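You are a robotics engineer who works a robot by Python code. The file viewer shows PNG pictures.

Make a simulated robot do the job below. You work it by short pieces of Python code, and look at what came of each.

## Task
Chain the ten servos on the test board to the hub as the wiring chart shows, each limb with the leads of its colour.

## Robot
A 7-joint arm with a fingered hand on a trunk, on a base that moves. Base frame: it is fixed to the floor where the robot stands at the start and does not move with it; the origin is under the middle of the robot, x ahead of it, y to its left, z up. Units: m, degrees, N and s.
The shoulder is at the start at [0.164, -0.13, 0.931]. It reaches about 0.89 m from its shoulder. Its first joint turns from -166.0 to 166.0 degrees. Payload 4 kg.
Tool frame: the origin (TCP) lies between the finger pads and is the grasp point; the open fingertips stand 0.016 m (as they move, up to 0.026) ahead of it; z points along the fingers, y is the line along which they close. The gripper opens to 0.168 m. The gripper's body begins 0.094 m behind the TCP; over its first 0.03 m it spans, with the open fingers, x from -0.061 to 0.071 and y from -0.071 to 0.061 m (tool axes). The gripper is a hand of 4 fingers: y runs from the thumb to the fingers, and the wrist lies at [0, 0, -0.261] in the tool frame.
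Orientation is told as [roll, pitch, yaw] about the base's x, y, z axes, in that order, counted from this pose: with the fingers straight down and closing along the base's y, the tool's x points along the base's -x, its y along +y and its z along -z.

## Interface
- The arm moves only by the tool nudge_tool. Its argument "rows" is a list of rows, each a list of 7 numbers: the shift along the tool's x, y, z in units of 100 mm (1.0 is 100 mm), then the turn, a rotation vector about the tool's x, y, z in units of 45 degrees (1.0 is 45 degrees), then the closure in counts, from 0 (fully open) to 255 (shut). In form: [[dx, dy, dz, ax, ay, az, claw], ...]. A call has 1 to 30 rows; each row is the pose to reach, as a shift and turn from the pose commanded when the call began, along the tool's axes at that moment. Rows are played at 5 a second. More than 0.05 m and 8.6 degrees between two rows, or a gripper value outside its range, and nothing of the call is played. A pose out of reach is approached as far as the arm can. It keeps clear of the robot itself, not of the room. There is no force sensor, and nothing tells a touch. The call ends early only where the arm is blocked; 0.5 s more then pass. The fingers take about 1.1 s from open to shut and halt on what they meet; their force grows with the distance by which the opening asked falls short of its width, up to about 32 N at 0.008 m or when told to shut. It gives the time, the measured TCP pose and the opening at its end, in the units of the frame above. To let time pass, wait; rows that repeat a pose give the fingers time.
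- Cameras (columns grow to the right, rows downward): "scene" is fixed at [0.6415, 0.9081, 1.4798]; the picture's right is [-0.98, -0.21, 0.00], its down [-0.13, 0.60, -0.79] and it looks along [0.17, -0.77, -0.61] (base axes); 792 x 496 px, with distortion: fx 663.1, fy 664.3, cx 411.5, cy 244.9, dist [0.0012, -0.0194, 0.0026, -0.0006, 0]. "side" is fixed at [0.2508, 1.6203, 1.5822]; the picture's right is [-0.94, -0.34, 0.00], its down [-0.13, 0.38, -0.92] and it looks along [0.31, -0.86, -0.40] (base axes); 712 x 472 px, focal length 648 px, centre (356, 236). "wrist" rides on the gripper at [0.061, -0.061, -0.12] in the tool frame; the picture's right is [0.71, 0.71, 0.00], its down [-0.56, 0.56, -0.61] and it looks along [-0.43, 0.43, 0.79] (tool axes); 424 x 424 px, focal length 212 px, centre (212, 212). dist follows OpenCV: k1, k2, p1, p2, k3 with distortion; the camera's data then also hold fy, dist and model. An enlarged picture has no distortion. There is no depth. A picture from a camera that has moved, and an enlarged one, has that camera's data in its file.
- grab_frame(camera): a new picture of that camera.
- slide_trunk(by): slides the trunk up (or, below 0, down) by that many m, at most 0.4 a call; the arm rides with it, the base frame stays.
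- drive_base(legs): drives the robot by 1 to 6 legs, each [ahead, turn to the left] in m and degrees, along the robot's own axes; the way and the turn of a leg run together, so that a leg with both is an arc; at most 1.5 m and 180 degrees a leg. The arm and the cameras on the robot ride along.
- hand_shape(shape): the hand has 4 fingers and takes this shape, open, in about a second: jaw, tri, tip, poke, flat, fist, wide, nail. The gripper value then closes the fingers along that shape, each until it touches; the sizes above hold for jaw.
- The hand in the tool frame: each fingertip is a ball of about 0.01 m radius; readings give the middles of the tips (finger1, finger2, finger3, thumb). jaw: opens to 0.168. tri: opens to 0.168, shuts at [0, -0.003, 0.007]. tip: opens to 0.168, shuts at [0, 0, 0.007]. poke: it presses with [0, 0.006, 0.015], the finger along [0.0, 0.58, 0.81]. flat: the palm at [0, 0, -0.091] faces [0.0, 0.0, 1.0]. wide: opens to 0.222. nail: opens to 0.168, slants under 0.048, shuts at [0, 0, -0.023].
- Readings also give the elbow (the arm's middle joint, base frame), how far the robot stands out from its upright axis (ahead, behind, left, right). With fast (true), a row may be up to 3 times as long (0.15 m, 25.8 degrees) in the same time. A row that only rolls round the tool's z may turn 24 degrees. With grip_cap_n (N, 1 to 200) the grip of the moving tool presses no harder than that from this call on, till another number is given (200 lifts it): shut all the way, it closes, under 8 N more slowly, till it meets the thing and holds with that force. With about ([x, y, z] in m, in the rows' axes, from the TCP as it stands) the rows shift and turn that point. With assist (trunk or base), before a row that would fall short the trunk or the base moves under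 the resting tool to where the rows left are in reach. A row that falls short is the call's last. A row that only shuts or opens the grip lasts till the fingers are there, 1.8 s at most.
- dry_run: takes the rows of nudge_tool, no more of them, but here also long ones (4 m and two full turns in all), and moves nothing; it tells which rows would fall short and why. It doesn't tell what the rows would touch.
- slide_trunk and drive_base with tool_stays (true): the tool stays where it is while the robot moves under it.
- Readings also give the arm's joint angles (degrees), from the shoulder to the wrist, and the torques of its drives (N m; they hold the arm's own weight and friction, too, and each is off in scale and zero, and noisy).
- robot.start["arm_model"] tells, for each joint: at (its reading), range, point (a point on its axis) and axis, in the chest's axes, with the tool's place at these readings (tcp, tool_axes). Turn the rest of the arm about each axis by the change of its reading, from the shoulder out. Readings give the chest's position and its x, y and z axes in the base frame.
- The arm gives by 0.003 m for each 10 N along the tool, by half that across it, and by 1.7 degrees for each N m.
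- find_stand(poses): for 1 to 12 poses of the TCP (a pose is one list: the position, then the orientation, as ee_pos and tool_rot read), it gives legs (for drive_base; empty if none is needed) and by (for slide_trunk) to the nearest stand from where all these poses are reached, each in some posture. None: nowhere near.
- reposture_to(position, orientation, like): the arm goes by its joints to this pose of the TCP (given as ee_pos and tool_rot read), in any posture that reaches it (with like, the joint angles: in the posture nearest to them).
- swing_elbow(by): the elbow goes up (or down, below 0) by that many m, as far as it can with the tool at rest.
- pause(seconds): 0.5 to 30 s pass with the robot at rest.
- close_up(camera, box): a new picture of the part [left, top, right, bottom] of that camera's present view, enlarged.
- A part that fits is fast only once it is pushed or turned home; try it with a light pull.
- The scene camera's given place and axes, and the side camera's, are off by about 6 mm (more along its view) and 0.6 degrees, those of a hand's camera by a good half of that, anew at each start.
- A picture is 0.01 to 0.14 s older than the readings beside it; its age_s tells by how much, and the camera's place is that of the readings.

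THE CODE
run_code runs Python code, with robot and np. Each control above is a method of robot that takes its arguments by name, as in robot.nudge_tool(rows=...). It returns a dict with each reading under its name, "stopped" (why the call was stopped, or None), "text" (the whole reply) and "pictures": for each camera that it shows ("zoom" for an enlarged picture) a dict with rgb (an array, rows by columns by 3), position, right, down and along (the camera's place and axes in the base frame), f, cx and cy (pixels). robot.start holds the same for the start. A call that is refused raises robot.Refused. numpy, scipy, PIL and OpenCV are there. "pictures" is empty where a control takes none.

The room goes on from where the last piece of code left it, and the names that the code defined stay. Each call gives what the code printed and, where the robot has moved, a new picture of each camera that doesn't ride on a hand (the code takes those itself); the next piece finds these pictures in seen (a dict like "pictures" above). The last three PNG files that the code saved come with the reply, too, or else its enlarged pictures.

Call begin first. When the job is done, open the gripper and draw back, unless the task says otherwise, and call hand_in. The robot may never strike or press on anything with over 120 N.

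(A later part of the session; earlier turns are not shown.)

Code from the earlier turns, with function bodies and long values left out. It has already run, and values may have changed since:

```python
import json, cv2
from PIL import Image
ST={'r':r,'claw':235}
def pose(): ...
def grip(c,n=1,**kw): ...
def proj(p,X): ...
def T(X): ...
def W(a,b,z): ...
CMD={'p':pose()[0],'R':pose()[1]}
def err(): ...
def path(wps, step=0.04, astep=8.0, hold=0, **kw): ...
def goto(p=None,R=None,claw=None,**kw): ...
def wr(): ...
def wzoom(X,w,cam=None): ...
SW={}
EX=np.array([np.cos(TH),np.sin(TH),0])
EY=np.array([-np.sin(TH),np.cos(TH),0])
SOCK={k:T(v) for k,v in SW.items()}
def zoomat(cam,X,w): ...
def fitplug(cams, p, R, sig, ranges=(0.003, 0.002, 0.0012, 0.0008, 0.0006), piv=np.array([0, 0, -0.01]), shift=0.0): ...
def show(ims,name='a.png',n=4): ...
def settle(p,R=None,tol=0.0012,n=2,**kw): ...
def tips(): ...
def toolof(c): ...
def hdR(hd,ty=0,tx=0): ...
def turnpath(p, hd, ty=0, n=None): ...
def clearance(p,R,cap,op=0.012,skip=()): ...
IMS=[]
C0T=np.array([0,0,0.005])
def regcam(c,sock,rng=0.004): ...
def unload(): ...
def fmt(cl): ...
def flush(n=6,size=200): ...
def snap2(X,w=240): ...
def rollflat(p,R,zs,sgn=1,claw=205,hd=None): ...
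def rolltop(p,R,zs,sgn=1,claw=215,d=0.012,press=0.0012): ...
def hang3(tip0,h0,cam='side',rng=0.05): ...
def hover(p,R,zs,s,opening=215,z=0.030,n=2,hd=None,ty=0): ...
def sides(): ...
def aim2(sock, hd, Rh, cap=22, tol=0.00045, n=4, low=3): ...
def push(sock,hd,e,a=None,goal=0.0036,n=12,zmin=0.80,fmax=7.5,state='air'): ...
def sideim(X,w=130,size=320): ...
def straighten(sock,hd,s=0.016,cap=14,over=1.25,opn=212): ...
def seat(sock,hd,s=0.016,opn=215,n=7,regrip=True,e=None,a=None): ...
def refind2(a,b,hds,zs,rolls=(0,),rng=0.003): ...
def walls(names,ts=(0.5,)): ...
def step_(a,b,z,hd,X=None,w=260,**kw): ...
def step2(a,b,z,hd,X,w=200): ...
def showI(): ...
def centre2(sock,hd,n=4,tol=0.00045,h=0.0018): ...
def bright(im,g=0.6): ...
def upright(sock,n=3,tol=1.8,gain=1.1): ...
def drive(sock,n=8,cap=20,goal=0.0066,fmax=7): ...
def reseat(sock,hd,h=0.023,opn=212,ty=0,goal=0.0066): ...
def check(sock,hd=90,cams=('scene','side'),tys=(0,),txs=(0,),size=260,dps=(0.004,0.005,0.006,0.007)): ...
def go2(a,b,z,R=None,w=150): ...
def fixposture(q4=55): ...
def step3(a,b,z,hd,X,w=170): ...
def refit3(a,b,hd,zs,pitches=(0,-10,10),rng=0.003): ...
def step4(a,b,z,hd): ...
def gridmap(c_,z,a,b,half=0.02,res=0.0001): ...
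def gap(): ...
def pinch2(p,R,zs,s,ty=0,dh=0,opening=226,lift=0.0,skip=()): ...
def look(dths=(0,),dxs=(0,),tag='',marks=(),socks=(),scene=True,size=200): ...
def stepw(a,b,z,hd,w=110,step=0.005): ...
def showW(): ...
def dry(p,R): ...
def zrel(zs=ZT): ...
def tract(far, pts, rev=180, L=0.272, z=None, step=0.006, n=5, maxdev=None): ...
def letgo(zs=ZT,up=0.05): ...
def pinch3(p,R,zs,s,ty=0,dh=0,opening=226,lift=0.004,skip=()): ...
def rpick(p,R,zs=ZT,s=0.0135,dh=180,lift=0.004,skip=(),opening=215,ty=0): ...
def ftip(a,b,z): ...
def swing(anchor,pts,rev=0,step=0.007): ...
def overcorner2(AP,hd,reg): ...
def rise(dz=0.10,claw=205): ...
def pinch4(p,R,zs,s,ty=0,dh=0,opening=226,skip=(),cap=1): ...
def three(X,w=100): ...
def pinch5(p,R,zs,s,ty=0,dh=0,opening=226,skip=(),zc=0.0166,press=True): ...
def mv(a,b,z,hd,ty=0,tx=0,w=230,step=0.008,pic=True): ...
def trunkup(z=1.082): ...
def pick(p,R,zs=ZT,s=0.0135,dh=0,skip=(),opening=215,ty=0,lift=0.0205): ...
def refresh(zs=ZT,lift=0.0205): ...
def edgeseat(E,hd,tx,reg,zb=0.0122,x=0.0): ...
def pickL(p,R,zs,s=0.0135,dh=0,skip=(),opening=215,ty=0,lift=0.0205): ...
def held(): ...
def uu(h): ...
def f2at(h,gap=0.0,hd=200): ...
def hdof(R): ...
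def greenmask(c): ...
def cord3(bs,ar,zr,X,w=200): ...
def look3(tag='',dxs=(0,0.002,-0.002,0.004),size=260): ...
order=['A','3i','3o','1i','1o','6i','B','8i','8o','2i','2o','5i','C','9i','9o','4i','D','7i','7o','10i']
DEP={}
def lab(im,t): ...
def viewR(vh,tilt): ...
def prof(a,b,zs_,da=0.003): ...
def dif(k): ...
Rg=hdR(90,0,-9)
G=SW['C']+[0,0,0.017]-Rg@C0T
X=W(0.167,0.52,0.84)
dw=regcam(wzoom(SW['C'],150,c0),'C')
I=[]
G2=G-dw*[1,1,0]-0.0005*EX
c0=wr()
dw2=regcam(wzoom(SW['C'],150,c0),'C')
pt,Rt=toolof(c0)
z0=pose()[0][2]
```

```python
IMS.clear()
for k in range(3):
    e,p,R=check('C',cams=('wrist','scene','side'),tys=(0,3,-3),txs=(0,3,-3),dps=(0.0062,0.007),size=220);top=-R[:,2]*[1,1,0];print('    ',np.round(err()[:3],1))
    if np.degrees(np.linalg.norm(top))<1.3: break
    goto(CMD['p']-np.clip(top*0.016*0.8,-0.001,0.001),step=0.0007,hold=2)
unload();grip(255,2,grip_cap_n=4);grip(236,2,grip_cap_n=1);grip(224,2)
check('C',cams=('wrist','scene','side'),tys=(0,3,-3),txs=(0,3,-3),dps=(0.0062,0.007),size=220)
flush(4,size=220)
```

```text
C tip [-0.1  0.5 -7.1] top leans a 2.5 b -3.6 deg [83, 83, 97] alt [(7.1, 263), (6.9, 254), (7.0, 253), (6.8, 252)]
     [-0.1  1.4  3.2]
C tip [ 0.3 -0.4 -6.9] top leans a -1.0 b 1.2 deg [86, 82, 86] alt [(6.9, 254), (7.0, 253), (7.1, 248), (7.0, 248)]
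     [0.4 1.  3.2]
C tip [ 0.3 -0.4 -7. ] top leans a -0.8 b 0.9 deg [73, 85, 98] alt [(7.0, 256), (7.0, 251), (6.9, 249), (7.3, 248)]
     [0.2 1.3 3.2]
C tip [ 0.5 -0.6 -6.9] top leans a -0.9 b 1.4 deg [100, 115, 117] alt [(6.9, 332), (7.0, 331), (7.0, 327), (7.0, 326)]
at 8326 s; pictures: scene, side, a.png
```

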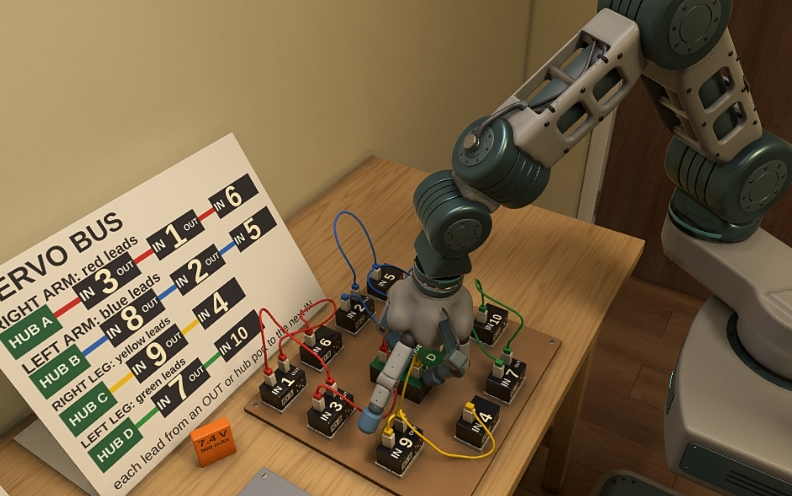

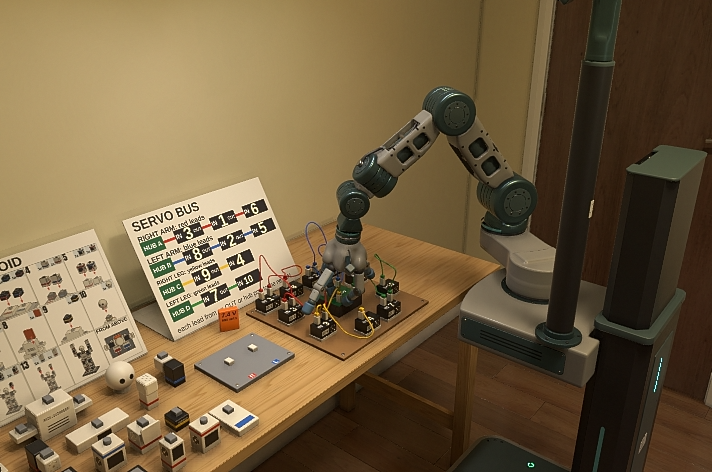

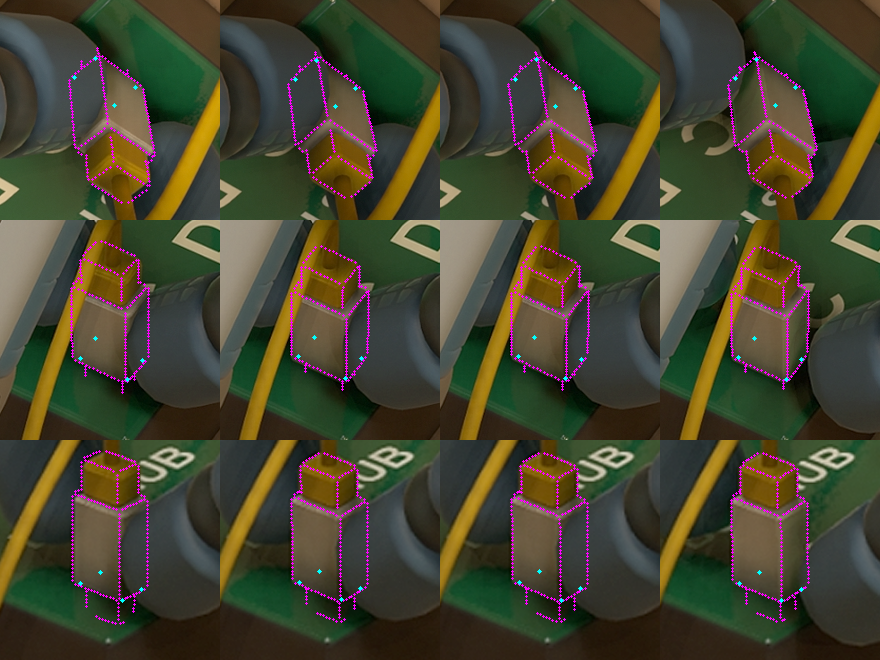

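```python
I=[];X=W(0.167,0.52,0.84)
goto(CMD['p']+[0,0,0.018],step=0.004,hold=1);goto(CMD['p']+[0,0,0.025],claw=215,step=0.005,hold=1);I.append(snap2(X,330))
goto(CMD['p']+[0,0,0.04],step=0.008,hold=1);I.append(snap2(X,330))
goto(W(0.165,0.532,0.99),hdR(90),step=0.012,astep=3,hold=1)
path(turnpath(W(0.06,0.25,1.03),90),hold=1)
IMS.clear()
for s in ('A','B','C','D','9i','9o','10i','7i','3o'): check(s,size=200)
IMS.clear();showI()
def colm(c):
    im=c['rgb'].astype(float);return np.clip((im[...,0]-2.2*np.maximum(im[...,1],im[...,2])+10)/30,0,1)*(im[...,0]>50)
cs=[zoomat('scene',W(0.29,0.61,0.85),180),zoomat('side',W(0.29,0.61,0.85),130)];M=[cv2.GaussianBlur(colm(c),(0,0),2) for c in cs]
B_,Z=np.meshgrid(np.arange(0.58,0.65,0.001),np.arange(0.84,0.92,0.001))
for a_ in np.arange(0.25,0.315,0.01):
    P=np.array([W(a_,b,z) for b,z in zip(B_.ravel(),Z.ravel())]);s_=np.ones(len(P))
    for c,m in zip(cs,M):
        uv=proj(c,P);s_*=m[np.clip(uv[:,1].round().astype(int),0,m.shape[0]-1),np.clip(uv[:,0].round().astype(int),0,m.shape[1]-1)]
    k=s_.argmax();print('a %.3f b %.3f z %.3f %.2f'%(a_,B_.ravel()[k],Z.ravel()[k],s_[k]))
show([cv2.resize(c['rgb'],(640,410)) for c in cs],'b.png')
```

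```text
A tip [ 0.2  0.3 -6.5] top leans a -0.7 b 0.8 deg [118, 102] alt [(6.5, 220), (6.6, 218), (6.5, 197), (6.5, 192)]
B tip [ 0.4  0.3 -6.1] top leans a -0.8 b 0.5 deg [112, 103] alt [(6.2, 215), (6.1, 215), (6.3, 211), (6.1, 210)]
C tip [-0.3  0.4 -6.8] top leans a 1.5 b -1.6 deg [113, 131] alt [(6.8, 244), (7.0, 242), (7.0, 238), (6.9, 237)]
D tip [-0.2  0.  -6.4] top leans a -0.3 b -0.2 deg [114, 103] alt [(6.4, 217), (6.3, 215), (6.2, 214), (6.5, 213)]
9i tip [ 0.1  0.4 -6.5] top leans a -0.2 b -0.5 deg [112, 101] alt [(6.5, 213), (6.6, 210), (6.8, 209), (6.7, 206)]
9o tip [-0.3  0.2 -7. ] top leans a 1.3 b -1.9 deg [126, 120] alt [(7.0, 246), (6.9, 239), (6.8, 236), (6.8, 219)]
10i tip [ 0.3  0.  -6.7] top leans a -0.6 b 0.6 deg [129, 118] alt [(6.7, 247), (6.6, 245), (6.4, 244), (6.6, 243)]
7i tip [-0.2  0.2 -6.8] top leans a 0.1 b -0.6 deg [133, 109] alt [(6.8, 242), (6.5, 241), (6.6, 239), (6.7, 238)]
3o tip [-0.2 -0.  -6.6] top leans a 2.7 b -0.1 deg [110, 106] alt [(6.6, 216), (6.5, 215), (6.5, 213), (6.4, 211)]
a 0.250 b 0.627 z 0.880 0.99
a 0.260 b 0.619 z 0.871 1.00
a 0.270 b 0.615 z 0.867 1.00
a 0.280 b 0.609 z 0.861 0.97
a 0.290 b 0.611 z 0.867 0.94
a 0.300 b 0.607 z 0.863 0.92
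a 0.310 b 0.628 z 0.842 0.98
at 8334 s; pictures: scene, side, a.png, b.png
```

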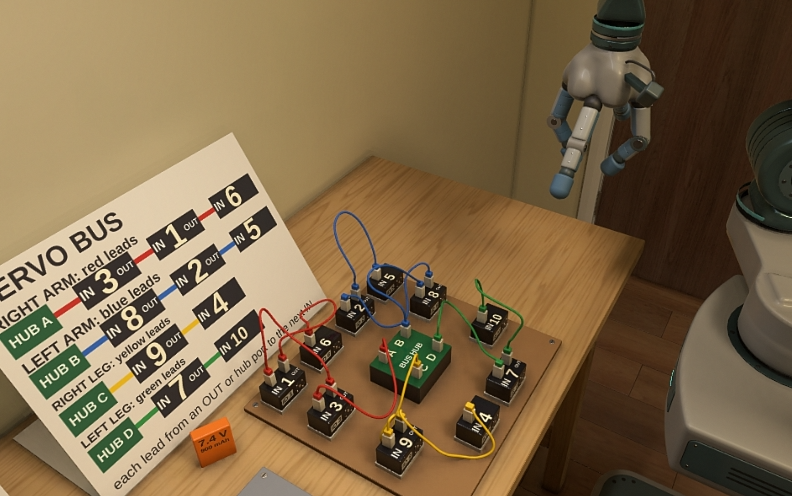

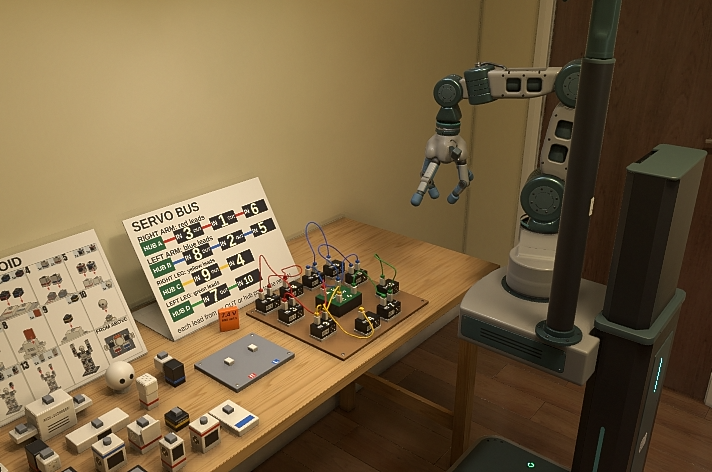

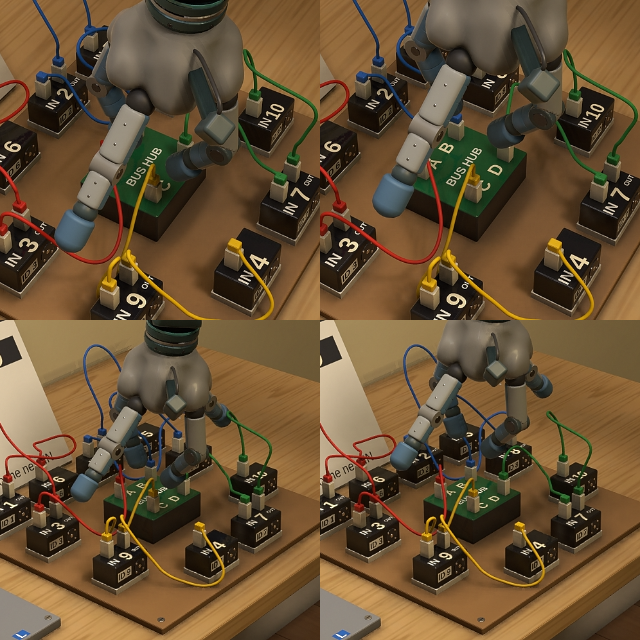

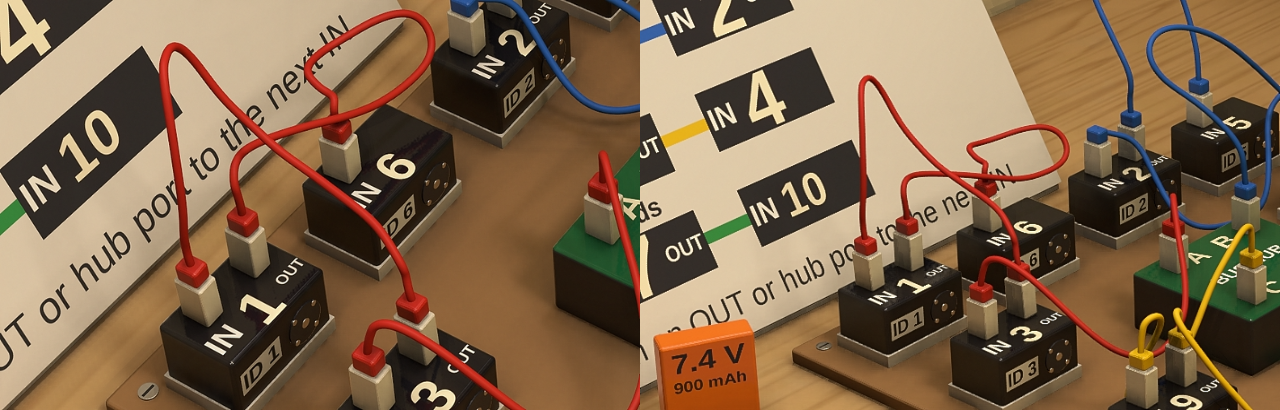

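```python
Rg=hdR(90,-2,0);G=SW['3o']+[0,0,0.0165]-Rg@C0T;I=[];X=W(0.255,0.585,0.84)
for db,dz in ((-0.016,0.012),(0,0.0)): print([fmt(clearance(G+db*EY+[0,0,dz],Rg,cap,op,skip=('plug3o',))) for cap,op in((0,0.028),(25,0.008))])
path(turnpath(W(0.15,0.45,1.02),90));path(turnpath(W(0.245,0.599,0.99),90),hold=1);grip(217,2,grip_cap_n=1);print(tips())
settle(G-0.016*EY+[0,0,0.075],Rg,step=0.01,astep=3);I.append(snap2(X,330))
settle(G-0.016*EY+[0,0,0.040],Rg,step=0.005,tol=0.001);I.append(snap2(X,330))
c0=wr();dw=regcam(wzoom(SW['3o'],150,c0),'3o');print('dw',None if dw is None else np.round(dw*1000,1),np.round(err()[:3],1))
showI();Image.fromarray(wzoom(SW['3o']+[0,0,0.03],240,c0)['rgb']).resize((600,600)).save('b.png')
```

```text
[{'rear': (18.2, 'plugB'), 'pinch': (18.2, 's3')}, {'rear': (18.0, 'plugA'), 'pinch': (18.2, 's3')}]
[{'rear': (14.2, 'plugB'), 'pinch': (6.0, 's3')}, {'rear': (7.7, 'plugA'), 'pinch': (6.0, 's3')}]
w 24.7 side x 124 z -13.2 | f2 [-0.2 21.7  6.4] th [  0.2 -22.8   7.1]
dw [ 0.2 -0.1  0. ] [ 0.2  1.2 -0.4]
at 8344 s; pictures: scene, side, a.png, b.png
```

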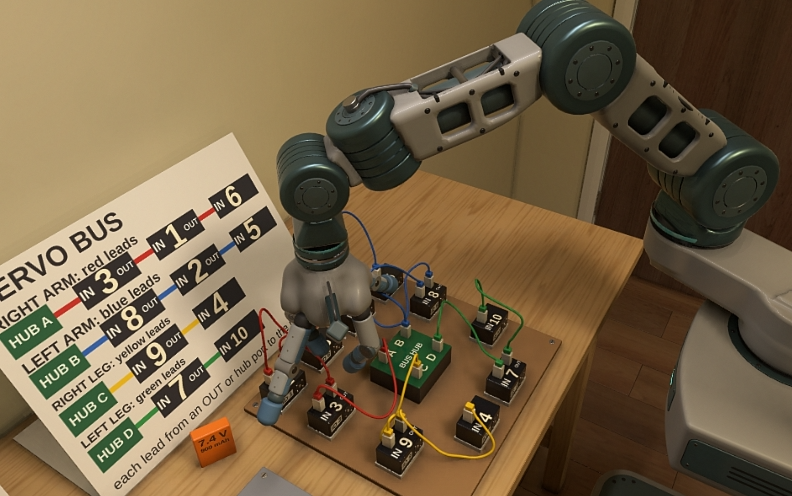

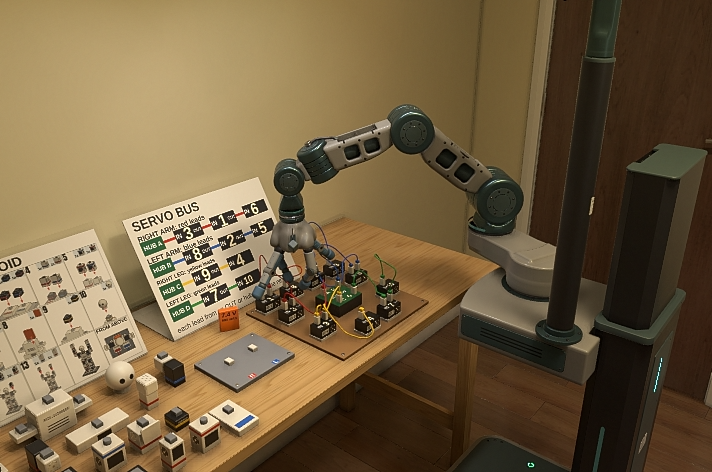

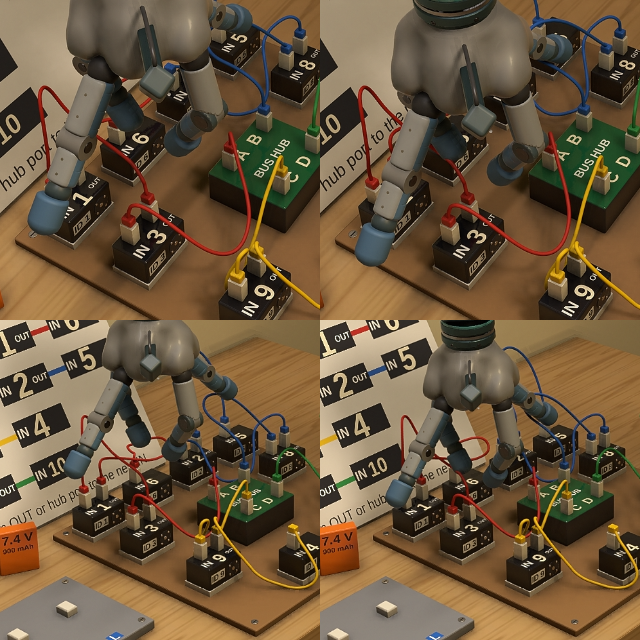

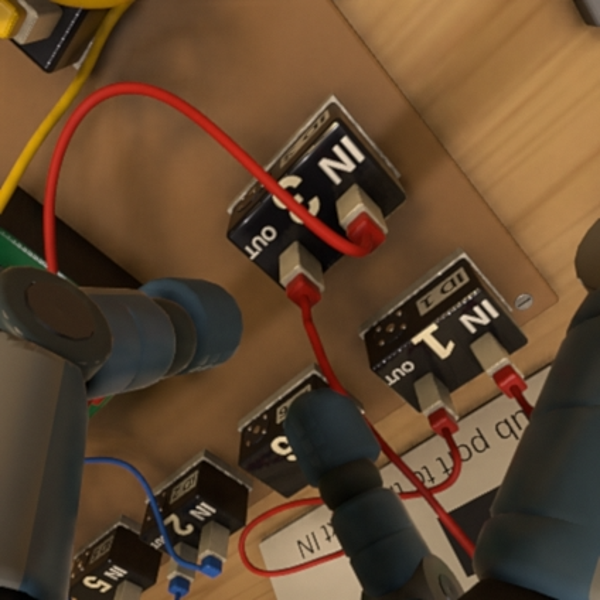

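```python
I=[];G2=G-dw*[1,1,0]+0.0004*EX
goto(G2-0.016*EY+[0,0,0.010],Rg,step=0.004,hold=1)
goto(G2-0.008*EY+[0,0,0.003],Rg,step=0.003)
settle(G2,Rg,step=0.003,tol=0.0008);I.append(snap2(X,330))
c0=wr();dw2=regcam(wzoom(SW['3o'],150,c0),'3o');pt,Rt=toolof(c0);print('dw',None if dw2 is None else np.round(dw2*1000,1),np.round(err()[:3],1))
if dw2 is not None: print('pinch centre from socket',np.round((T(pt+dw2+Rt@C0T)-SOCK['3o'])*1000,1))
IMS.clear();check('3o',cams=('wrist','scene','side'),txs=(0,3,-3),size=260);show(IMS[-1],'b.png');I.append(snap2(W(0.255,0.615,0.83),150));showI()
Image.fromarray(wzoom(SW['3o']+[0,0,0.03],200,c0)['rgb']).resize((600,600)).save('c.png')
```

```text
dw [-0.7  1.6  0. ] [-0.3 -0.3  0.2]
pinch centre from socket [-1.   1.2 15.9]
3o tip [-0.3  0.3 -6.7] top leans a 1.9 b 0.7 deg [83, 101, 115] alt [(6.7, 299), (6.5, 297), (6.6, 297), (6.6, 296)]
at 8348 s; pictures: scene, side, b.png, a.png, c.png
```

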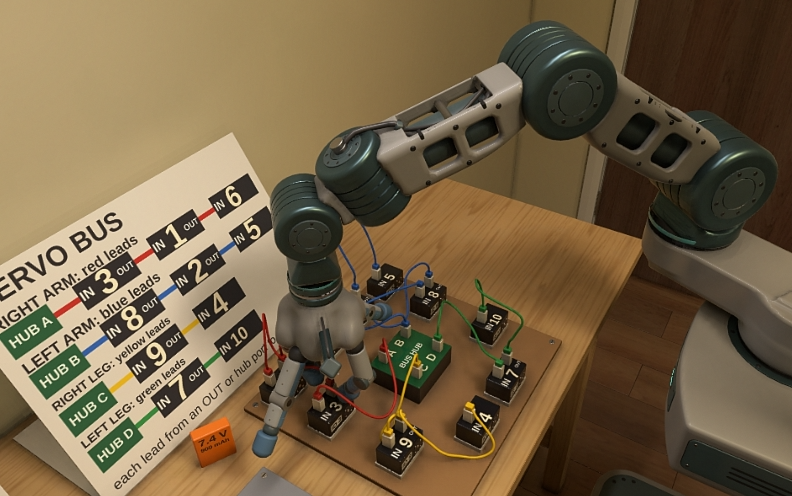

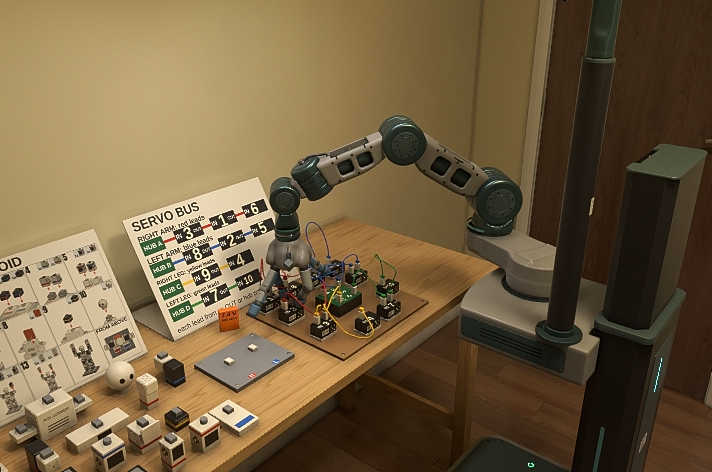

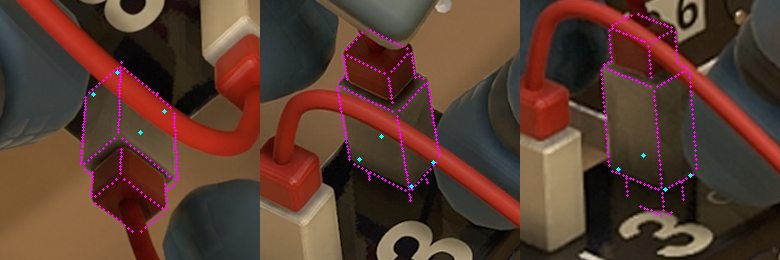

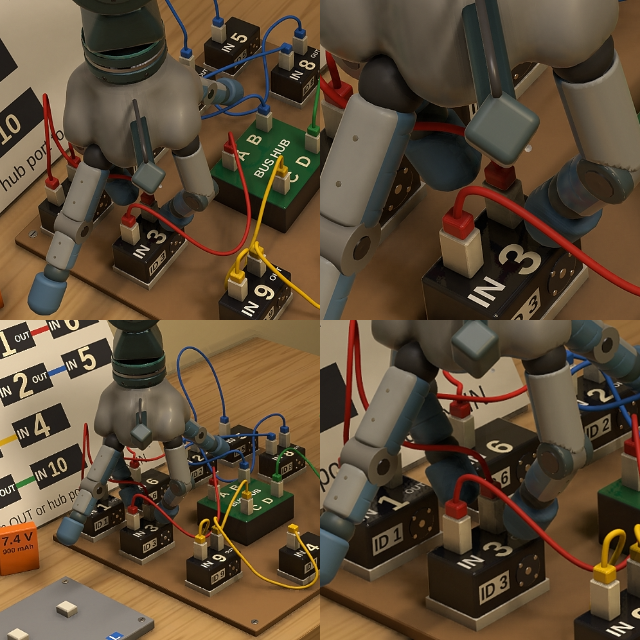

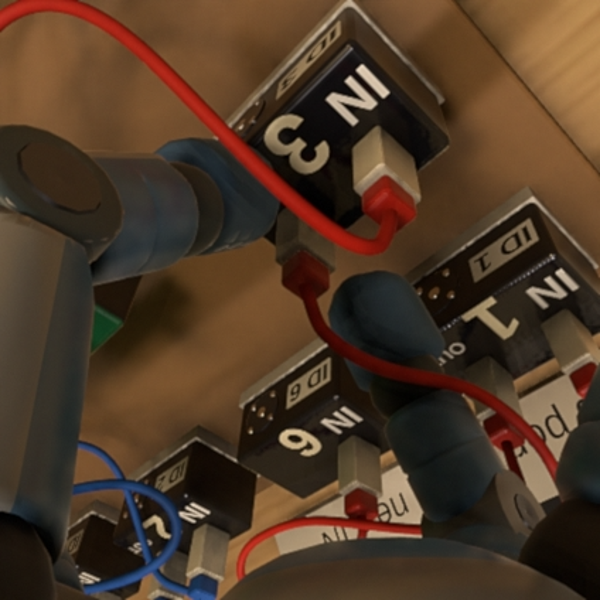

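```python
IMS.clear()
goto(CMD['p']+0.0009*EX-0.0008*EY,hold=2)
grip(236,2,grip_cap_n=1);grip(255,3,grip_cap_n=2);grip(255,3,grip_cap_n=4);print(tips(),np.round(err()[:3],1))
e=drive('3o',n=5,cap=18,goal=0.0066,fmax=5)
for k in range(3):
    e,p,R=check('3o',cams=('wrist','scene','side'),tys=(0,3,-3),txs=(0,3,-3),dps=(0.0062,0.007),size=220);top=-R[:,2]*[1,1,0];print('    ',np.round(err()[:3],1),sides())
    if np.degrees(np.linalg.norm(top))<1.3: break
    goto(CMD['p']-np.clip(top*0.016*0.7,-0.001,0.001),step=0.0007,hold=2)
unload();grip(255,2,grip_cap_n=4);grip(236,2,grip_cap_n=1);grip(219,2)
check('3o',cams=('wrist','scene','side'),tys=(0,3,-3),txs=(0,3,-3),dps=(0.0062,0.007),size=220)
flush(6,size=200)
```

```text
w 15.0 side x 110 z -1.6 | f2 [ 0.7 14.3  4.9] th [  0.5 -15.5   6.4] [ 0.5 -1.1 -0.4]
3o tip [-0.6  0.4 -6.6] top leans a 3.7 b -0.3 deg [71, 95, 88] alt [(6.6, 254), (6.7, 251), (6.7, 246), (6.3, 241)]
     errz -1.1 z 0.8249 w 15.1
3o tip [-0.8  0.5 -6.3] top leans a 2.4 b 0.9 deg [80, 92, 95] alt [(6.3, 267), (6.4, 266), (6.4, 265), (6.4, 264)]
     errz 0.3 z 0.8243 w 15.3
3o tip [-0.7  0.3 -6.4] top leans a 1.7 b 1.1 deg [88, 101, 90] alt [(6.4, 279), (6.5, 276), (6.5, 275), (6.3, 275)]
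     errz 1.9 z 0.8239 w 15.7
3o tip [-0.7  0.4 -6.7] top leans a 0.3 b 1.1 deg [78, 92, 91] alt [(6.7, 261), (6.7, 259), (6.6, 259), (6.6, 258)]
     errz 3.4 z 0.8234 w 16.1
3o tip [-0.8  0.5 -6.7] top leans a 0.5 b 1.0 deg [82, 94, 87] alt [(6.8, 263), (6.7, 263), (6.8, 262), (6.7, 260)]
     [-0.1 -0.9  3.4] front [98.  5.] rear [-98.   4.]
3o tip [-0.2  0.4 -6.7] top leans a -0.2 b 0.8 deg [89, 109, 103] alt [(6.7, 301), (6.8, 300), (6.7, 298), (6.8, 298)]
at 8368 s; pictures: scene, side, a.png
```

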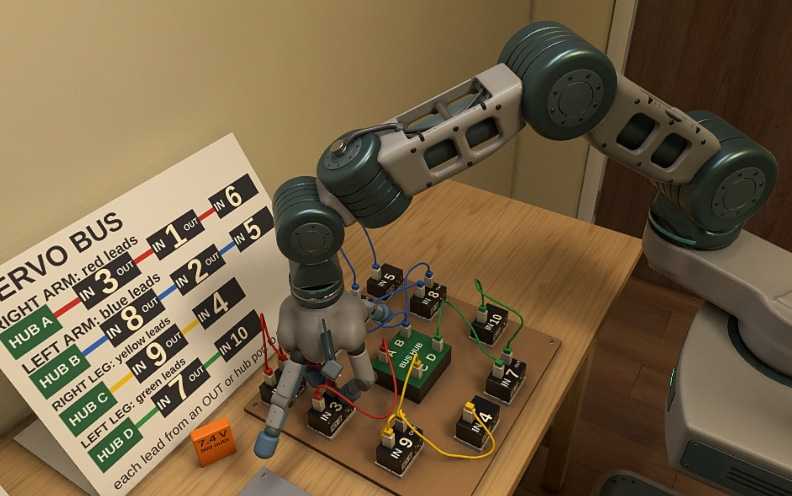

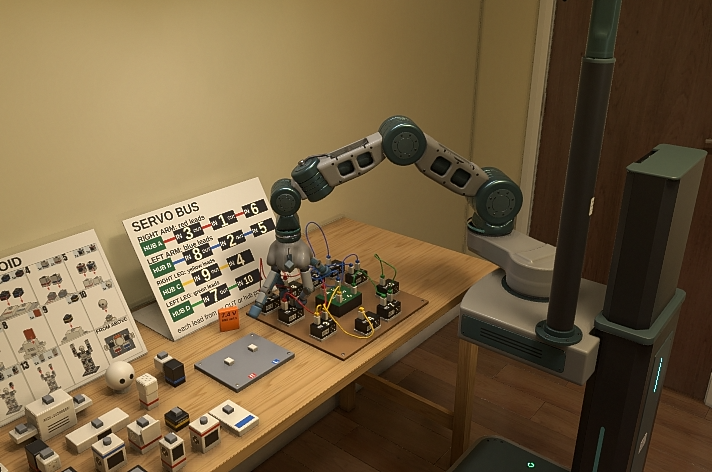

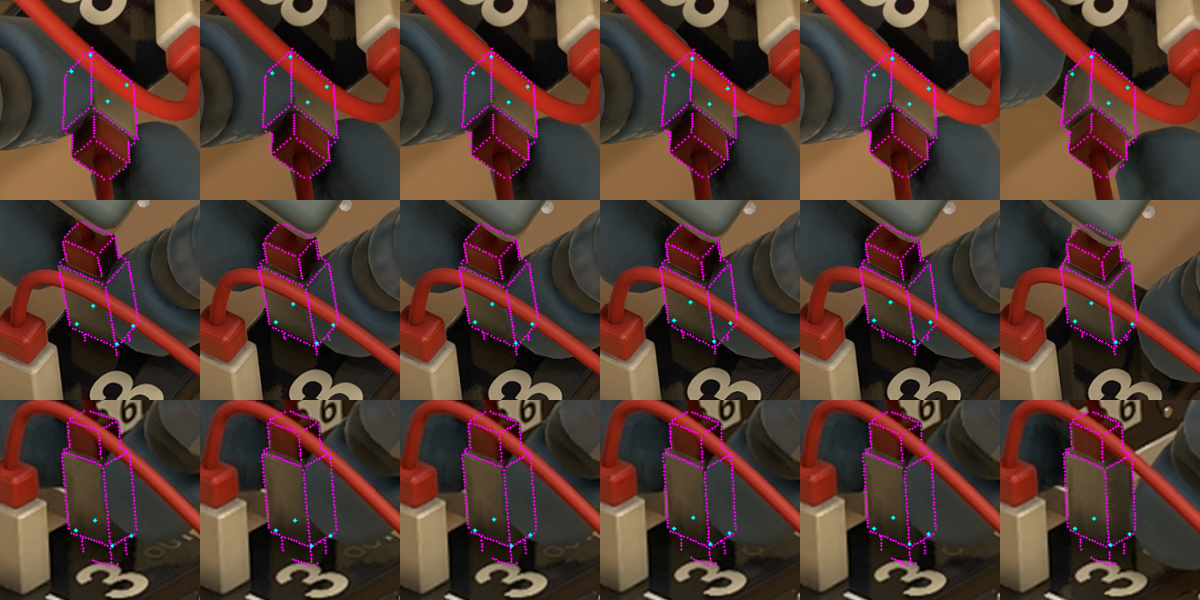

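```python
I=[];grip(216,2)
goto(CMD['p']-0.008*EY+[0,0,0.003],step=0.003)
goto(CMD['p']-0.012*EY+[0,0,0.008],step=0.003,hold=1);I.append(snap2(X,330))
goto(CMD['p']+[0,0,0.03],step=0.005,hold=1);I.append(snap2(X,330))
goto(CMD['p']+[0,0,0.035],step=0.006,hold=1);I.append(snap2(X,330))
showI();Image.fromarray(wr()['rgb']).resize((640,640)).save('b.png')
```

```text
at 8374 s; pictures: scene, side, a.png, b.png
```

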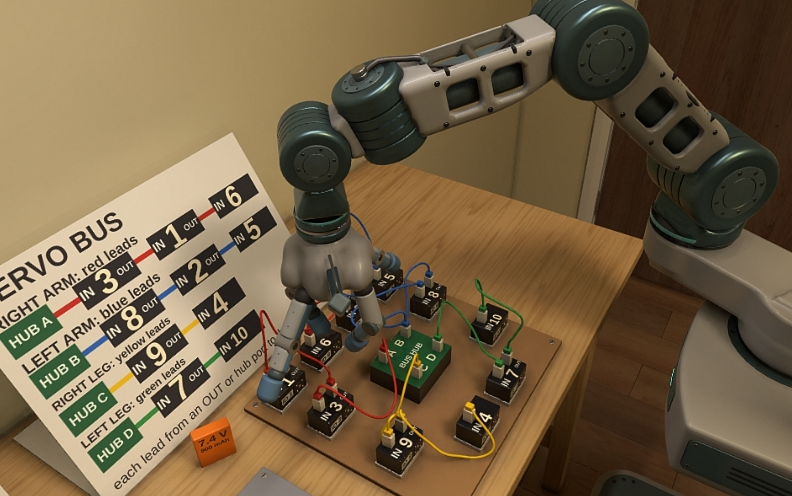

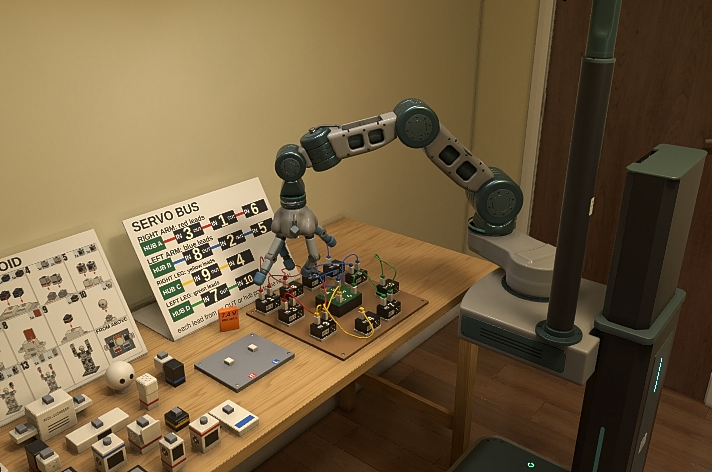

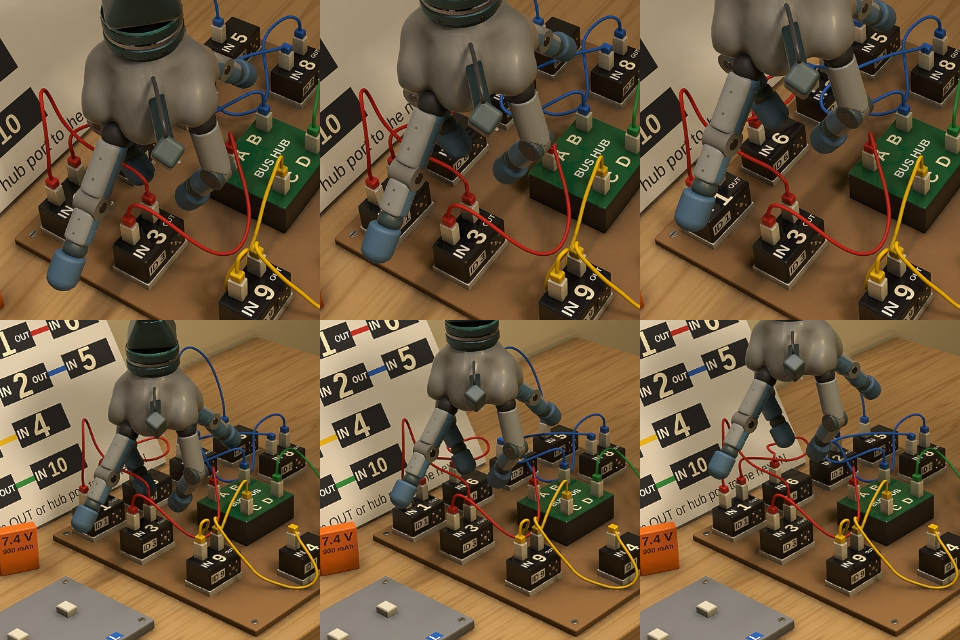

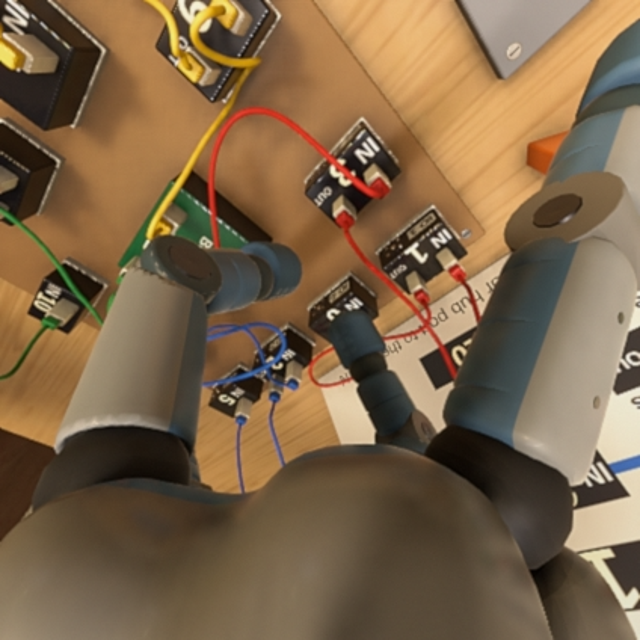

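```python
goto(np.r_[CMD['p'][:2],1.0],hdR(90),step=0.012,hold=1)
path(turnpath(W(0.12,0.42,1.03),90));path(turnpath(W(0.04,0.14,1.03),135),hold=1)
robot.pause(seconds=3)
IMS.clear();D2={}
for s in order:
    e,p,R=check(s,size=200);D2[s]=-e[2]*1000
print({s:(round(DEP[s],1),round(D2[s],1)) for s in order})
ALL=list(IMS);IMS.clear()
for nm,rg in (('a.png',range(0,10)),('b.png',range(10,20))):
    show([cv2.resize(lab(ALL[i][0],order[i]),(150,150)) for i in rg]+[cv2.resize(ALL[i][1],(150,150)) for i in rg],nm,n=len(rg))
z=robot.close_up(camera='scene',box=[235,200,575,496])['pictures']['zoom']['rgb'];Image.fromarray(z).resize((1100,int(1100*z.shape[0]/z.shape[1])),Image.LANCZOS).save('c.png')
```

```text
A tip [ 0.2  0.3 -6.5] top leans a -0.7 b 0.8 deg [116, 99] alt [(6.5, 215), (6.6, 213), (6.5, 204), (6.5, 198)]
3i tip [ 0.1  0.5 -6.7] top leans a 0.6 b -1.2 deg [107, 114] alt [(6.7, 221), (6.6, 219), (6.8, 218), (6.9, 213)]
3o tip [ 0.   0.1 -6.9] top leans a 0.3 b -0.3 deg [112, 101] alt [(6.9, 213), (6.6, 207), (6.7, 207), (6.8, 206)]
1i tip [ 0.   0.1 -6.9] top leans a 1.1 b 1.4 deg [103, 116] alt [(6.9, 219), (6.7, 217), (6.9, 216), (6.8, 209)]
1o tip [ 0.1  0.1 -6.9] top leans a 1.1 b -1.1 deg [106, 128] alt [(6.9, 234), (7.0, 228), (6.9, 223), (7.0, 222)]
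6i tip [-0.4  0.4 -6.8] top leans a 2.2 b -1.6 deg [135, 110] alt [(6.8, 245), (7.0, 244), (7.1, 243), (6.9, 238)]
B tip [ 0.4  0.3 -6.2] top leans a -0.6 b 0.2 deg [108, 104] alt [(6.2, 212), (6.3, 210), (6.1, 207), (6.3, 198)]
8i tip [ 0.3  0.2 -6.7] top leans a -0.6 b 0.3 deg [115, 90] alt [(6.7, 205), (6.7, 203), (6.5, 201), (6.6, 195)]
8o tip [ 0.3 -0.1 -6.5] top leans a -0.6 b 1.1 deg [101, 95] alt [(6.5, 196), (6.4, 190), (6.3, 186)]
2i tip [ 0.1  0.1 -7. ] top leans a -0.2 b -0.2 deg [119, 110] alt [(7.0, 229), (6.8, 225), (6.9, 224), (6.7, 223)]
2o tip [-0.1  0.1 -6.7] top leans a 0.3 b -0.3 deg [112, 95] alt [(6.7, 207), (6.6, 206), (6.8, 203), (6.8, 201)]
5i tip [ 0.1  0.2 -6.5] top leans a -0.8 b 1.1 deg [105, 102] alt [(6.5, 207), (6.6, 207), (6.4, 206), (6.5, 206)]
C tip [-0.2  0.4 -6.9] top leans a 1.5 b -1.6 deg [113, 127] alt [(6.9, 240), (6.8, 238), (7.0, 236), (7.0, 234)]
9i tip [ 0.1  0.4 -6.5] top leans a -0.2 b -0.5 deg [112, 101] alt [(6.5, 213), (6.8, 212), (6.7, 212), (6.6, 208)]
9o tip [-0.3  0.2 -7. ] top leans a 1.4 b -2.0 deg [123, 119] alt [(7.0, 242), (6.9, 239), (6.8, 237), (6.9, 215)]
4i tip [-0.2  0.3 -6.6] top leans a -0.1 b -0.6 deg [135, 110] alt [(6.6, 245), (6.7, 243), (6.8, 243), (6.9, 239)]
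D tip [-0.2  0.1 -6.3] top leans a -0.4 b -0.1 deg [115, 103] alt [(6.3, 218), (6.2, 217), (6.5, 215), (6.4, 210)]
7i tip [-0.2  0.2 -6.8] top leans a 0.1 b -0.6 deg [134, 108] alt [(6.8, 242), (6.6, 241), (6.7, 240)]
7o tip [ 0.3  0.3 -6.4] top leans a -0.4 b -0.0 deg [121, 102] alt [(6.4, 223), (6.4, 221), (6.5, 216), (6.5, 215)]
10i tip [ 0.2  0.1 -6.6] top leans a -0.7 b 0.8 deg [125, 121] alt [(6.6, 246), (6.7, 242), (6.4, 242), (6.5, 240)]
{'A': (np.float64(6.5), np.float64(6.5)), '3i': (np.float64(6.7), np.float64(6.7)), '3o': (np.float64(6.5), np.float64(6.9)), '1i': (np.float64(6.9), np.float64(6.9)), '1o': (np.float64(7.0), np.float64(6.9)), '6i': (np.float64(7.0), np.float64(6.8)), 'B': (np.float64(6.0), np.float64(6.2)), '8i': (np.float64(6.7), np.float64(6.7)), '8o': (np.float64(6.5), np.float64(6.5)), '2i': (np.float64(6.9), np.float64(7.0)), '2o': (np.float64(6.6), np.float64(6.7)), '5i': (np.float64(6.7), np.float64(6.5)), 'C': (np.float64(6.3), np.float64(6.9)), '9i': (np.float64(6.7), np.float64(6.5)), '9o': (np.float64(7.1), np.float64(7.0)), '4i': (np.float64(6.7), np.float64(6.6)), 'D': (np.float64(6.5), np.float64(6.3)), '7i': (np.float64(6.6), np.float64(6.8)), '7o': (np.float64(6.6), np.float64(6.4)), '10i': (np.float64(6.5), np.float64(6.6))}
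at 8383 s; pictures: scene, side, a.png, b.png, c.png
```

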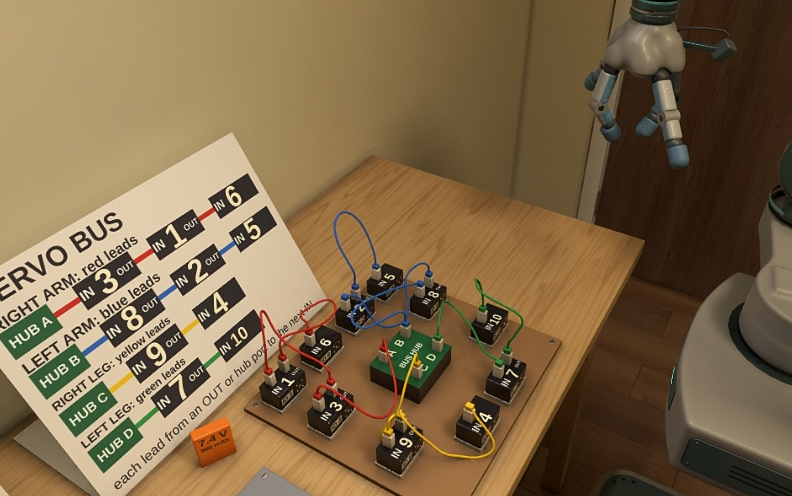

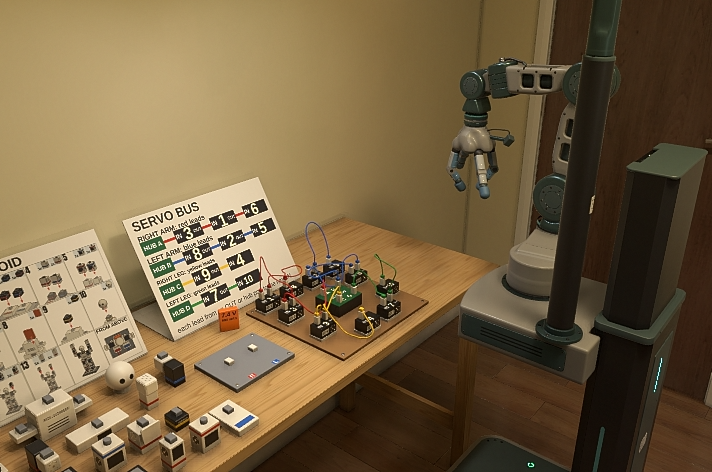

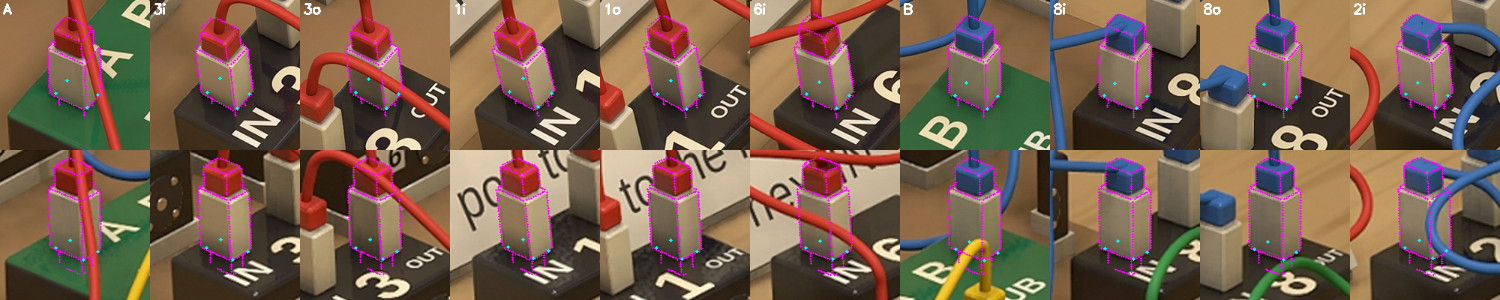

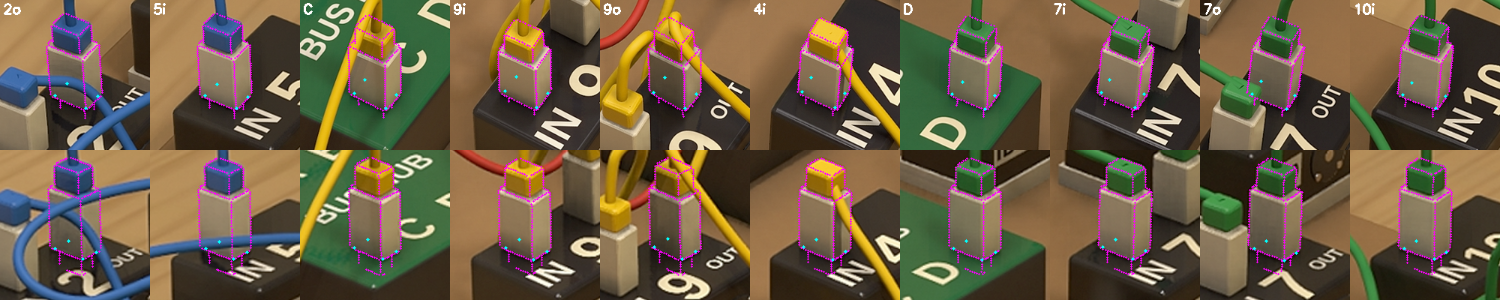

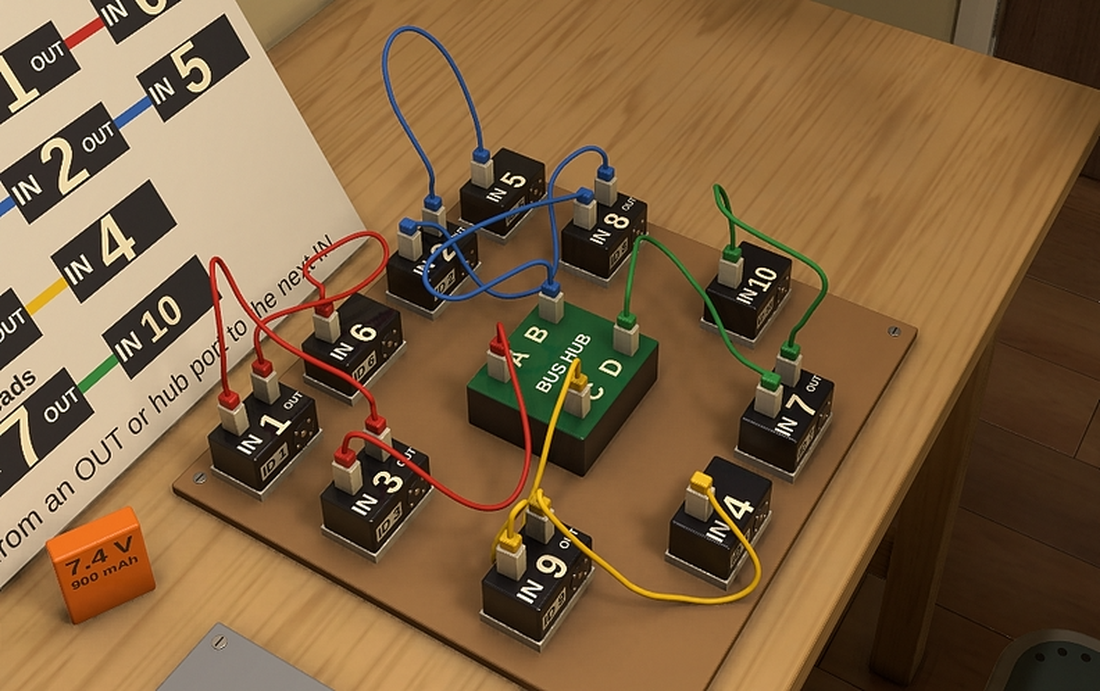

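```python
Rv=viewR(98,27);pv=W(0.255,0.215,0.84)
grip(130,3,grip_cap_n=200)
path(turnpath(W(0.20,0.15,0.97),233),hold=1)
goto(W(0.25,0.19,0.91),Rv,step=0.012,astep=4,hold=1);settle(pv,Rv,step=0.008)
c0=wr();ims=[]
for s in ('A','B','C','D'):
    c=wzoom(SW[s]+[0,0,0.012],32,c0);res=[]
    for da in (-0.0015,0,0.0015):
        for dz in (-0.001,0,0.001):
            res.append(fitplug([c],SW[s]+da*EX+[0,0,dz],hdR(90),[0.0002,0.002,0.002,0.1,0.005,0.02],ranges=(0.0018,0.0012,0.0008,0.0006)))
    best=max(res,key=lambda o:o[2][0]);top=-best[1][:,2];print(s,'lean a %.1f'%np.degrees(top@EX),np.round((T(best[0])-SOCK[s])*1000,1),best[2])
    ims.append(lab(cv2.resize(c['rgb'][::-1,::-1],(320,320),interpolation=cv2.INTER_CUBIC),s))
show(ims,'a.png',n=4)
```

```text
A lean a -0.1 [ 0.5 -0.  -0.6] [49]
B lean a 0.3 [ 0.6 -0.  -0.8] [94]
C lean a 0.1 [ 0.2 -0.  -0.7] [102]
D lean a 0.1 [-0.  -0.  -0.8] [96]
at 8394 s; pictures: scene, side, a.png
```

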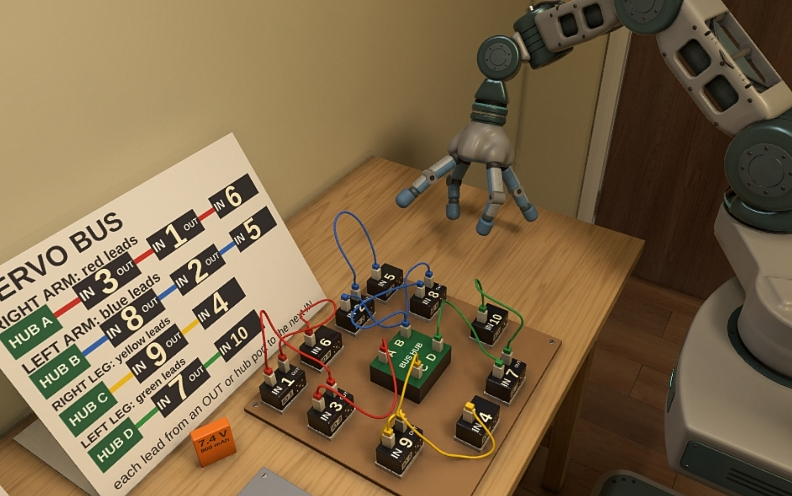

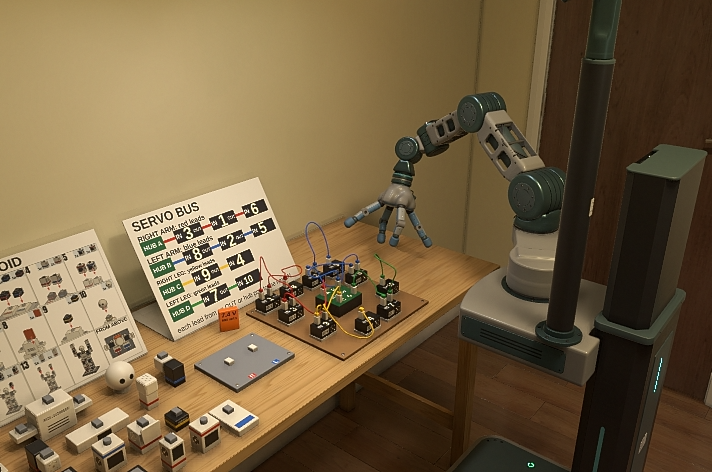

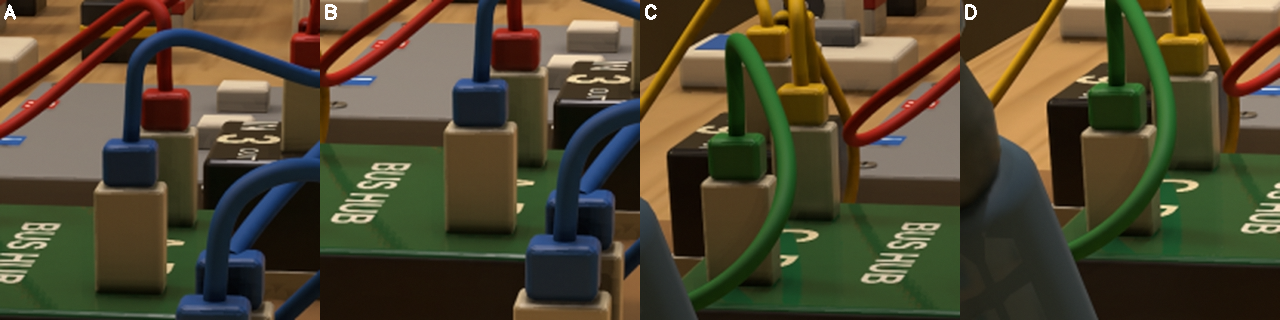

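```python
goto(W(0.22,0.17,0.93),Rv,step=0.012)
goto(W(0.12,0.14,1.0),hdR(233),step=0.012,astep=5);ST['hd']=233
path(turnpath(W(0.02,0.10,1.04),135),hold=1)
grip(0,4,grip_cap_n=200);print(tips())
robot.pause(seconds=5)
IMS.clear();import io,contextlib
with contextlib.redirect_stdout(io.StringIO()): D3={s:round(float(-check(s,size=100)[0][2]*1000),1) for s in order}
IMS.clear(); print(D3)
z=robot.close_up(camera='scene',box=[0,130,600,496])['pictures']['zoom']['rgb'];Image.fromarray(z).resize((1200,int(1200*z.shape[0]/z.shape[1])),Image.LANCZOS).save('a.png')
```

```text
w 167.6 side x 123 z -13.3 | f2 [ 0.1 92.1  7.3] th [ -0.1 -94.5   7.3]
{'A': 6.6, '3i': 6.7, '3o': 6.7, '1i': 6.9, '1o': 7.0, '6i': 6.8, 'B': 6.1, '8i': 6.6, '8o': 6.5, '2i': 6.9, '2o': 6.8, '5i': 6.5, 'C': 6.8, '9i': 6.6, '9o': 7.0, '4i': 6.7, 'D': 6.5, '7i': 6.8, '7o': 6.4, '10i': 6.6}
at 8408 s; pictures: scene, side, a.png
```

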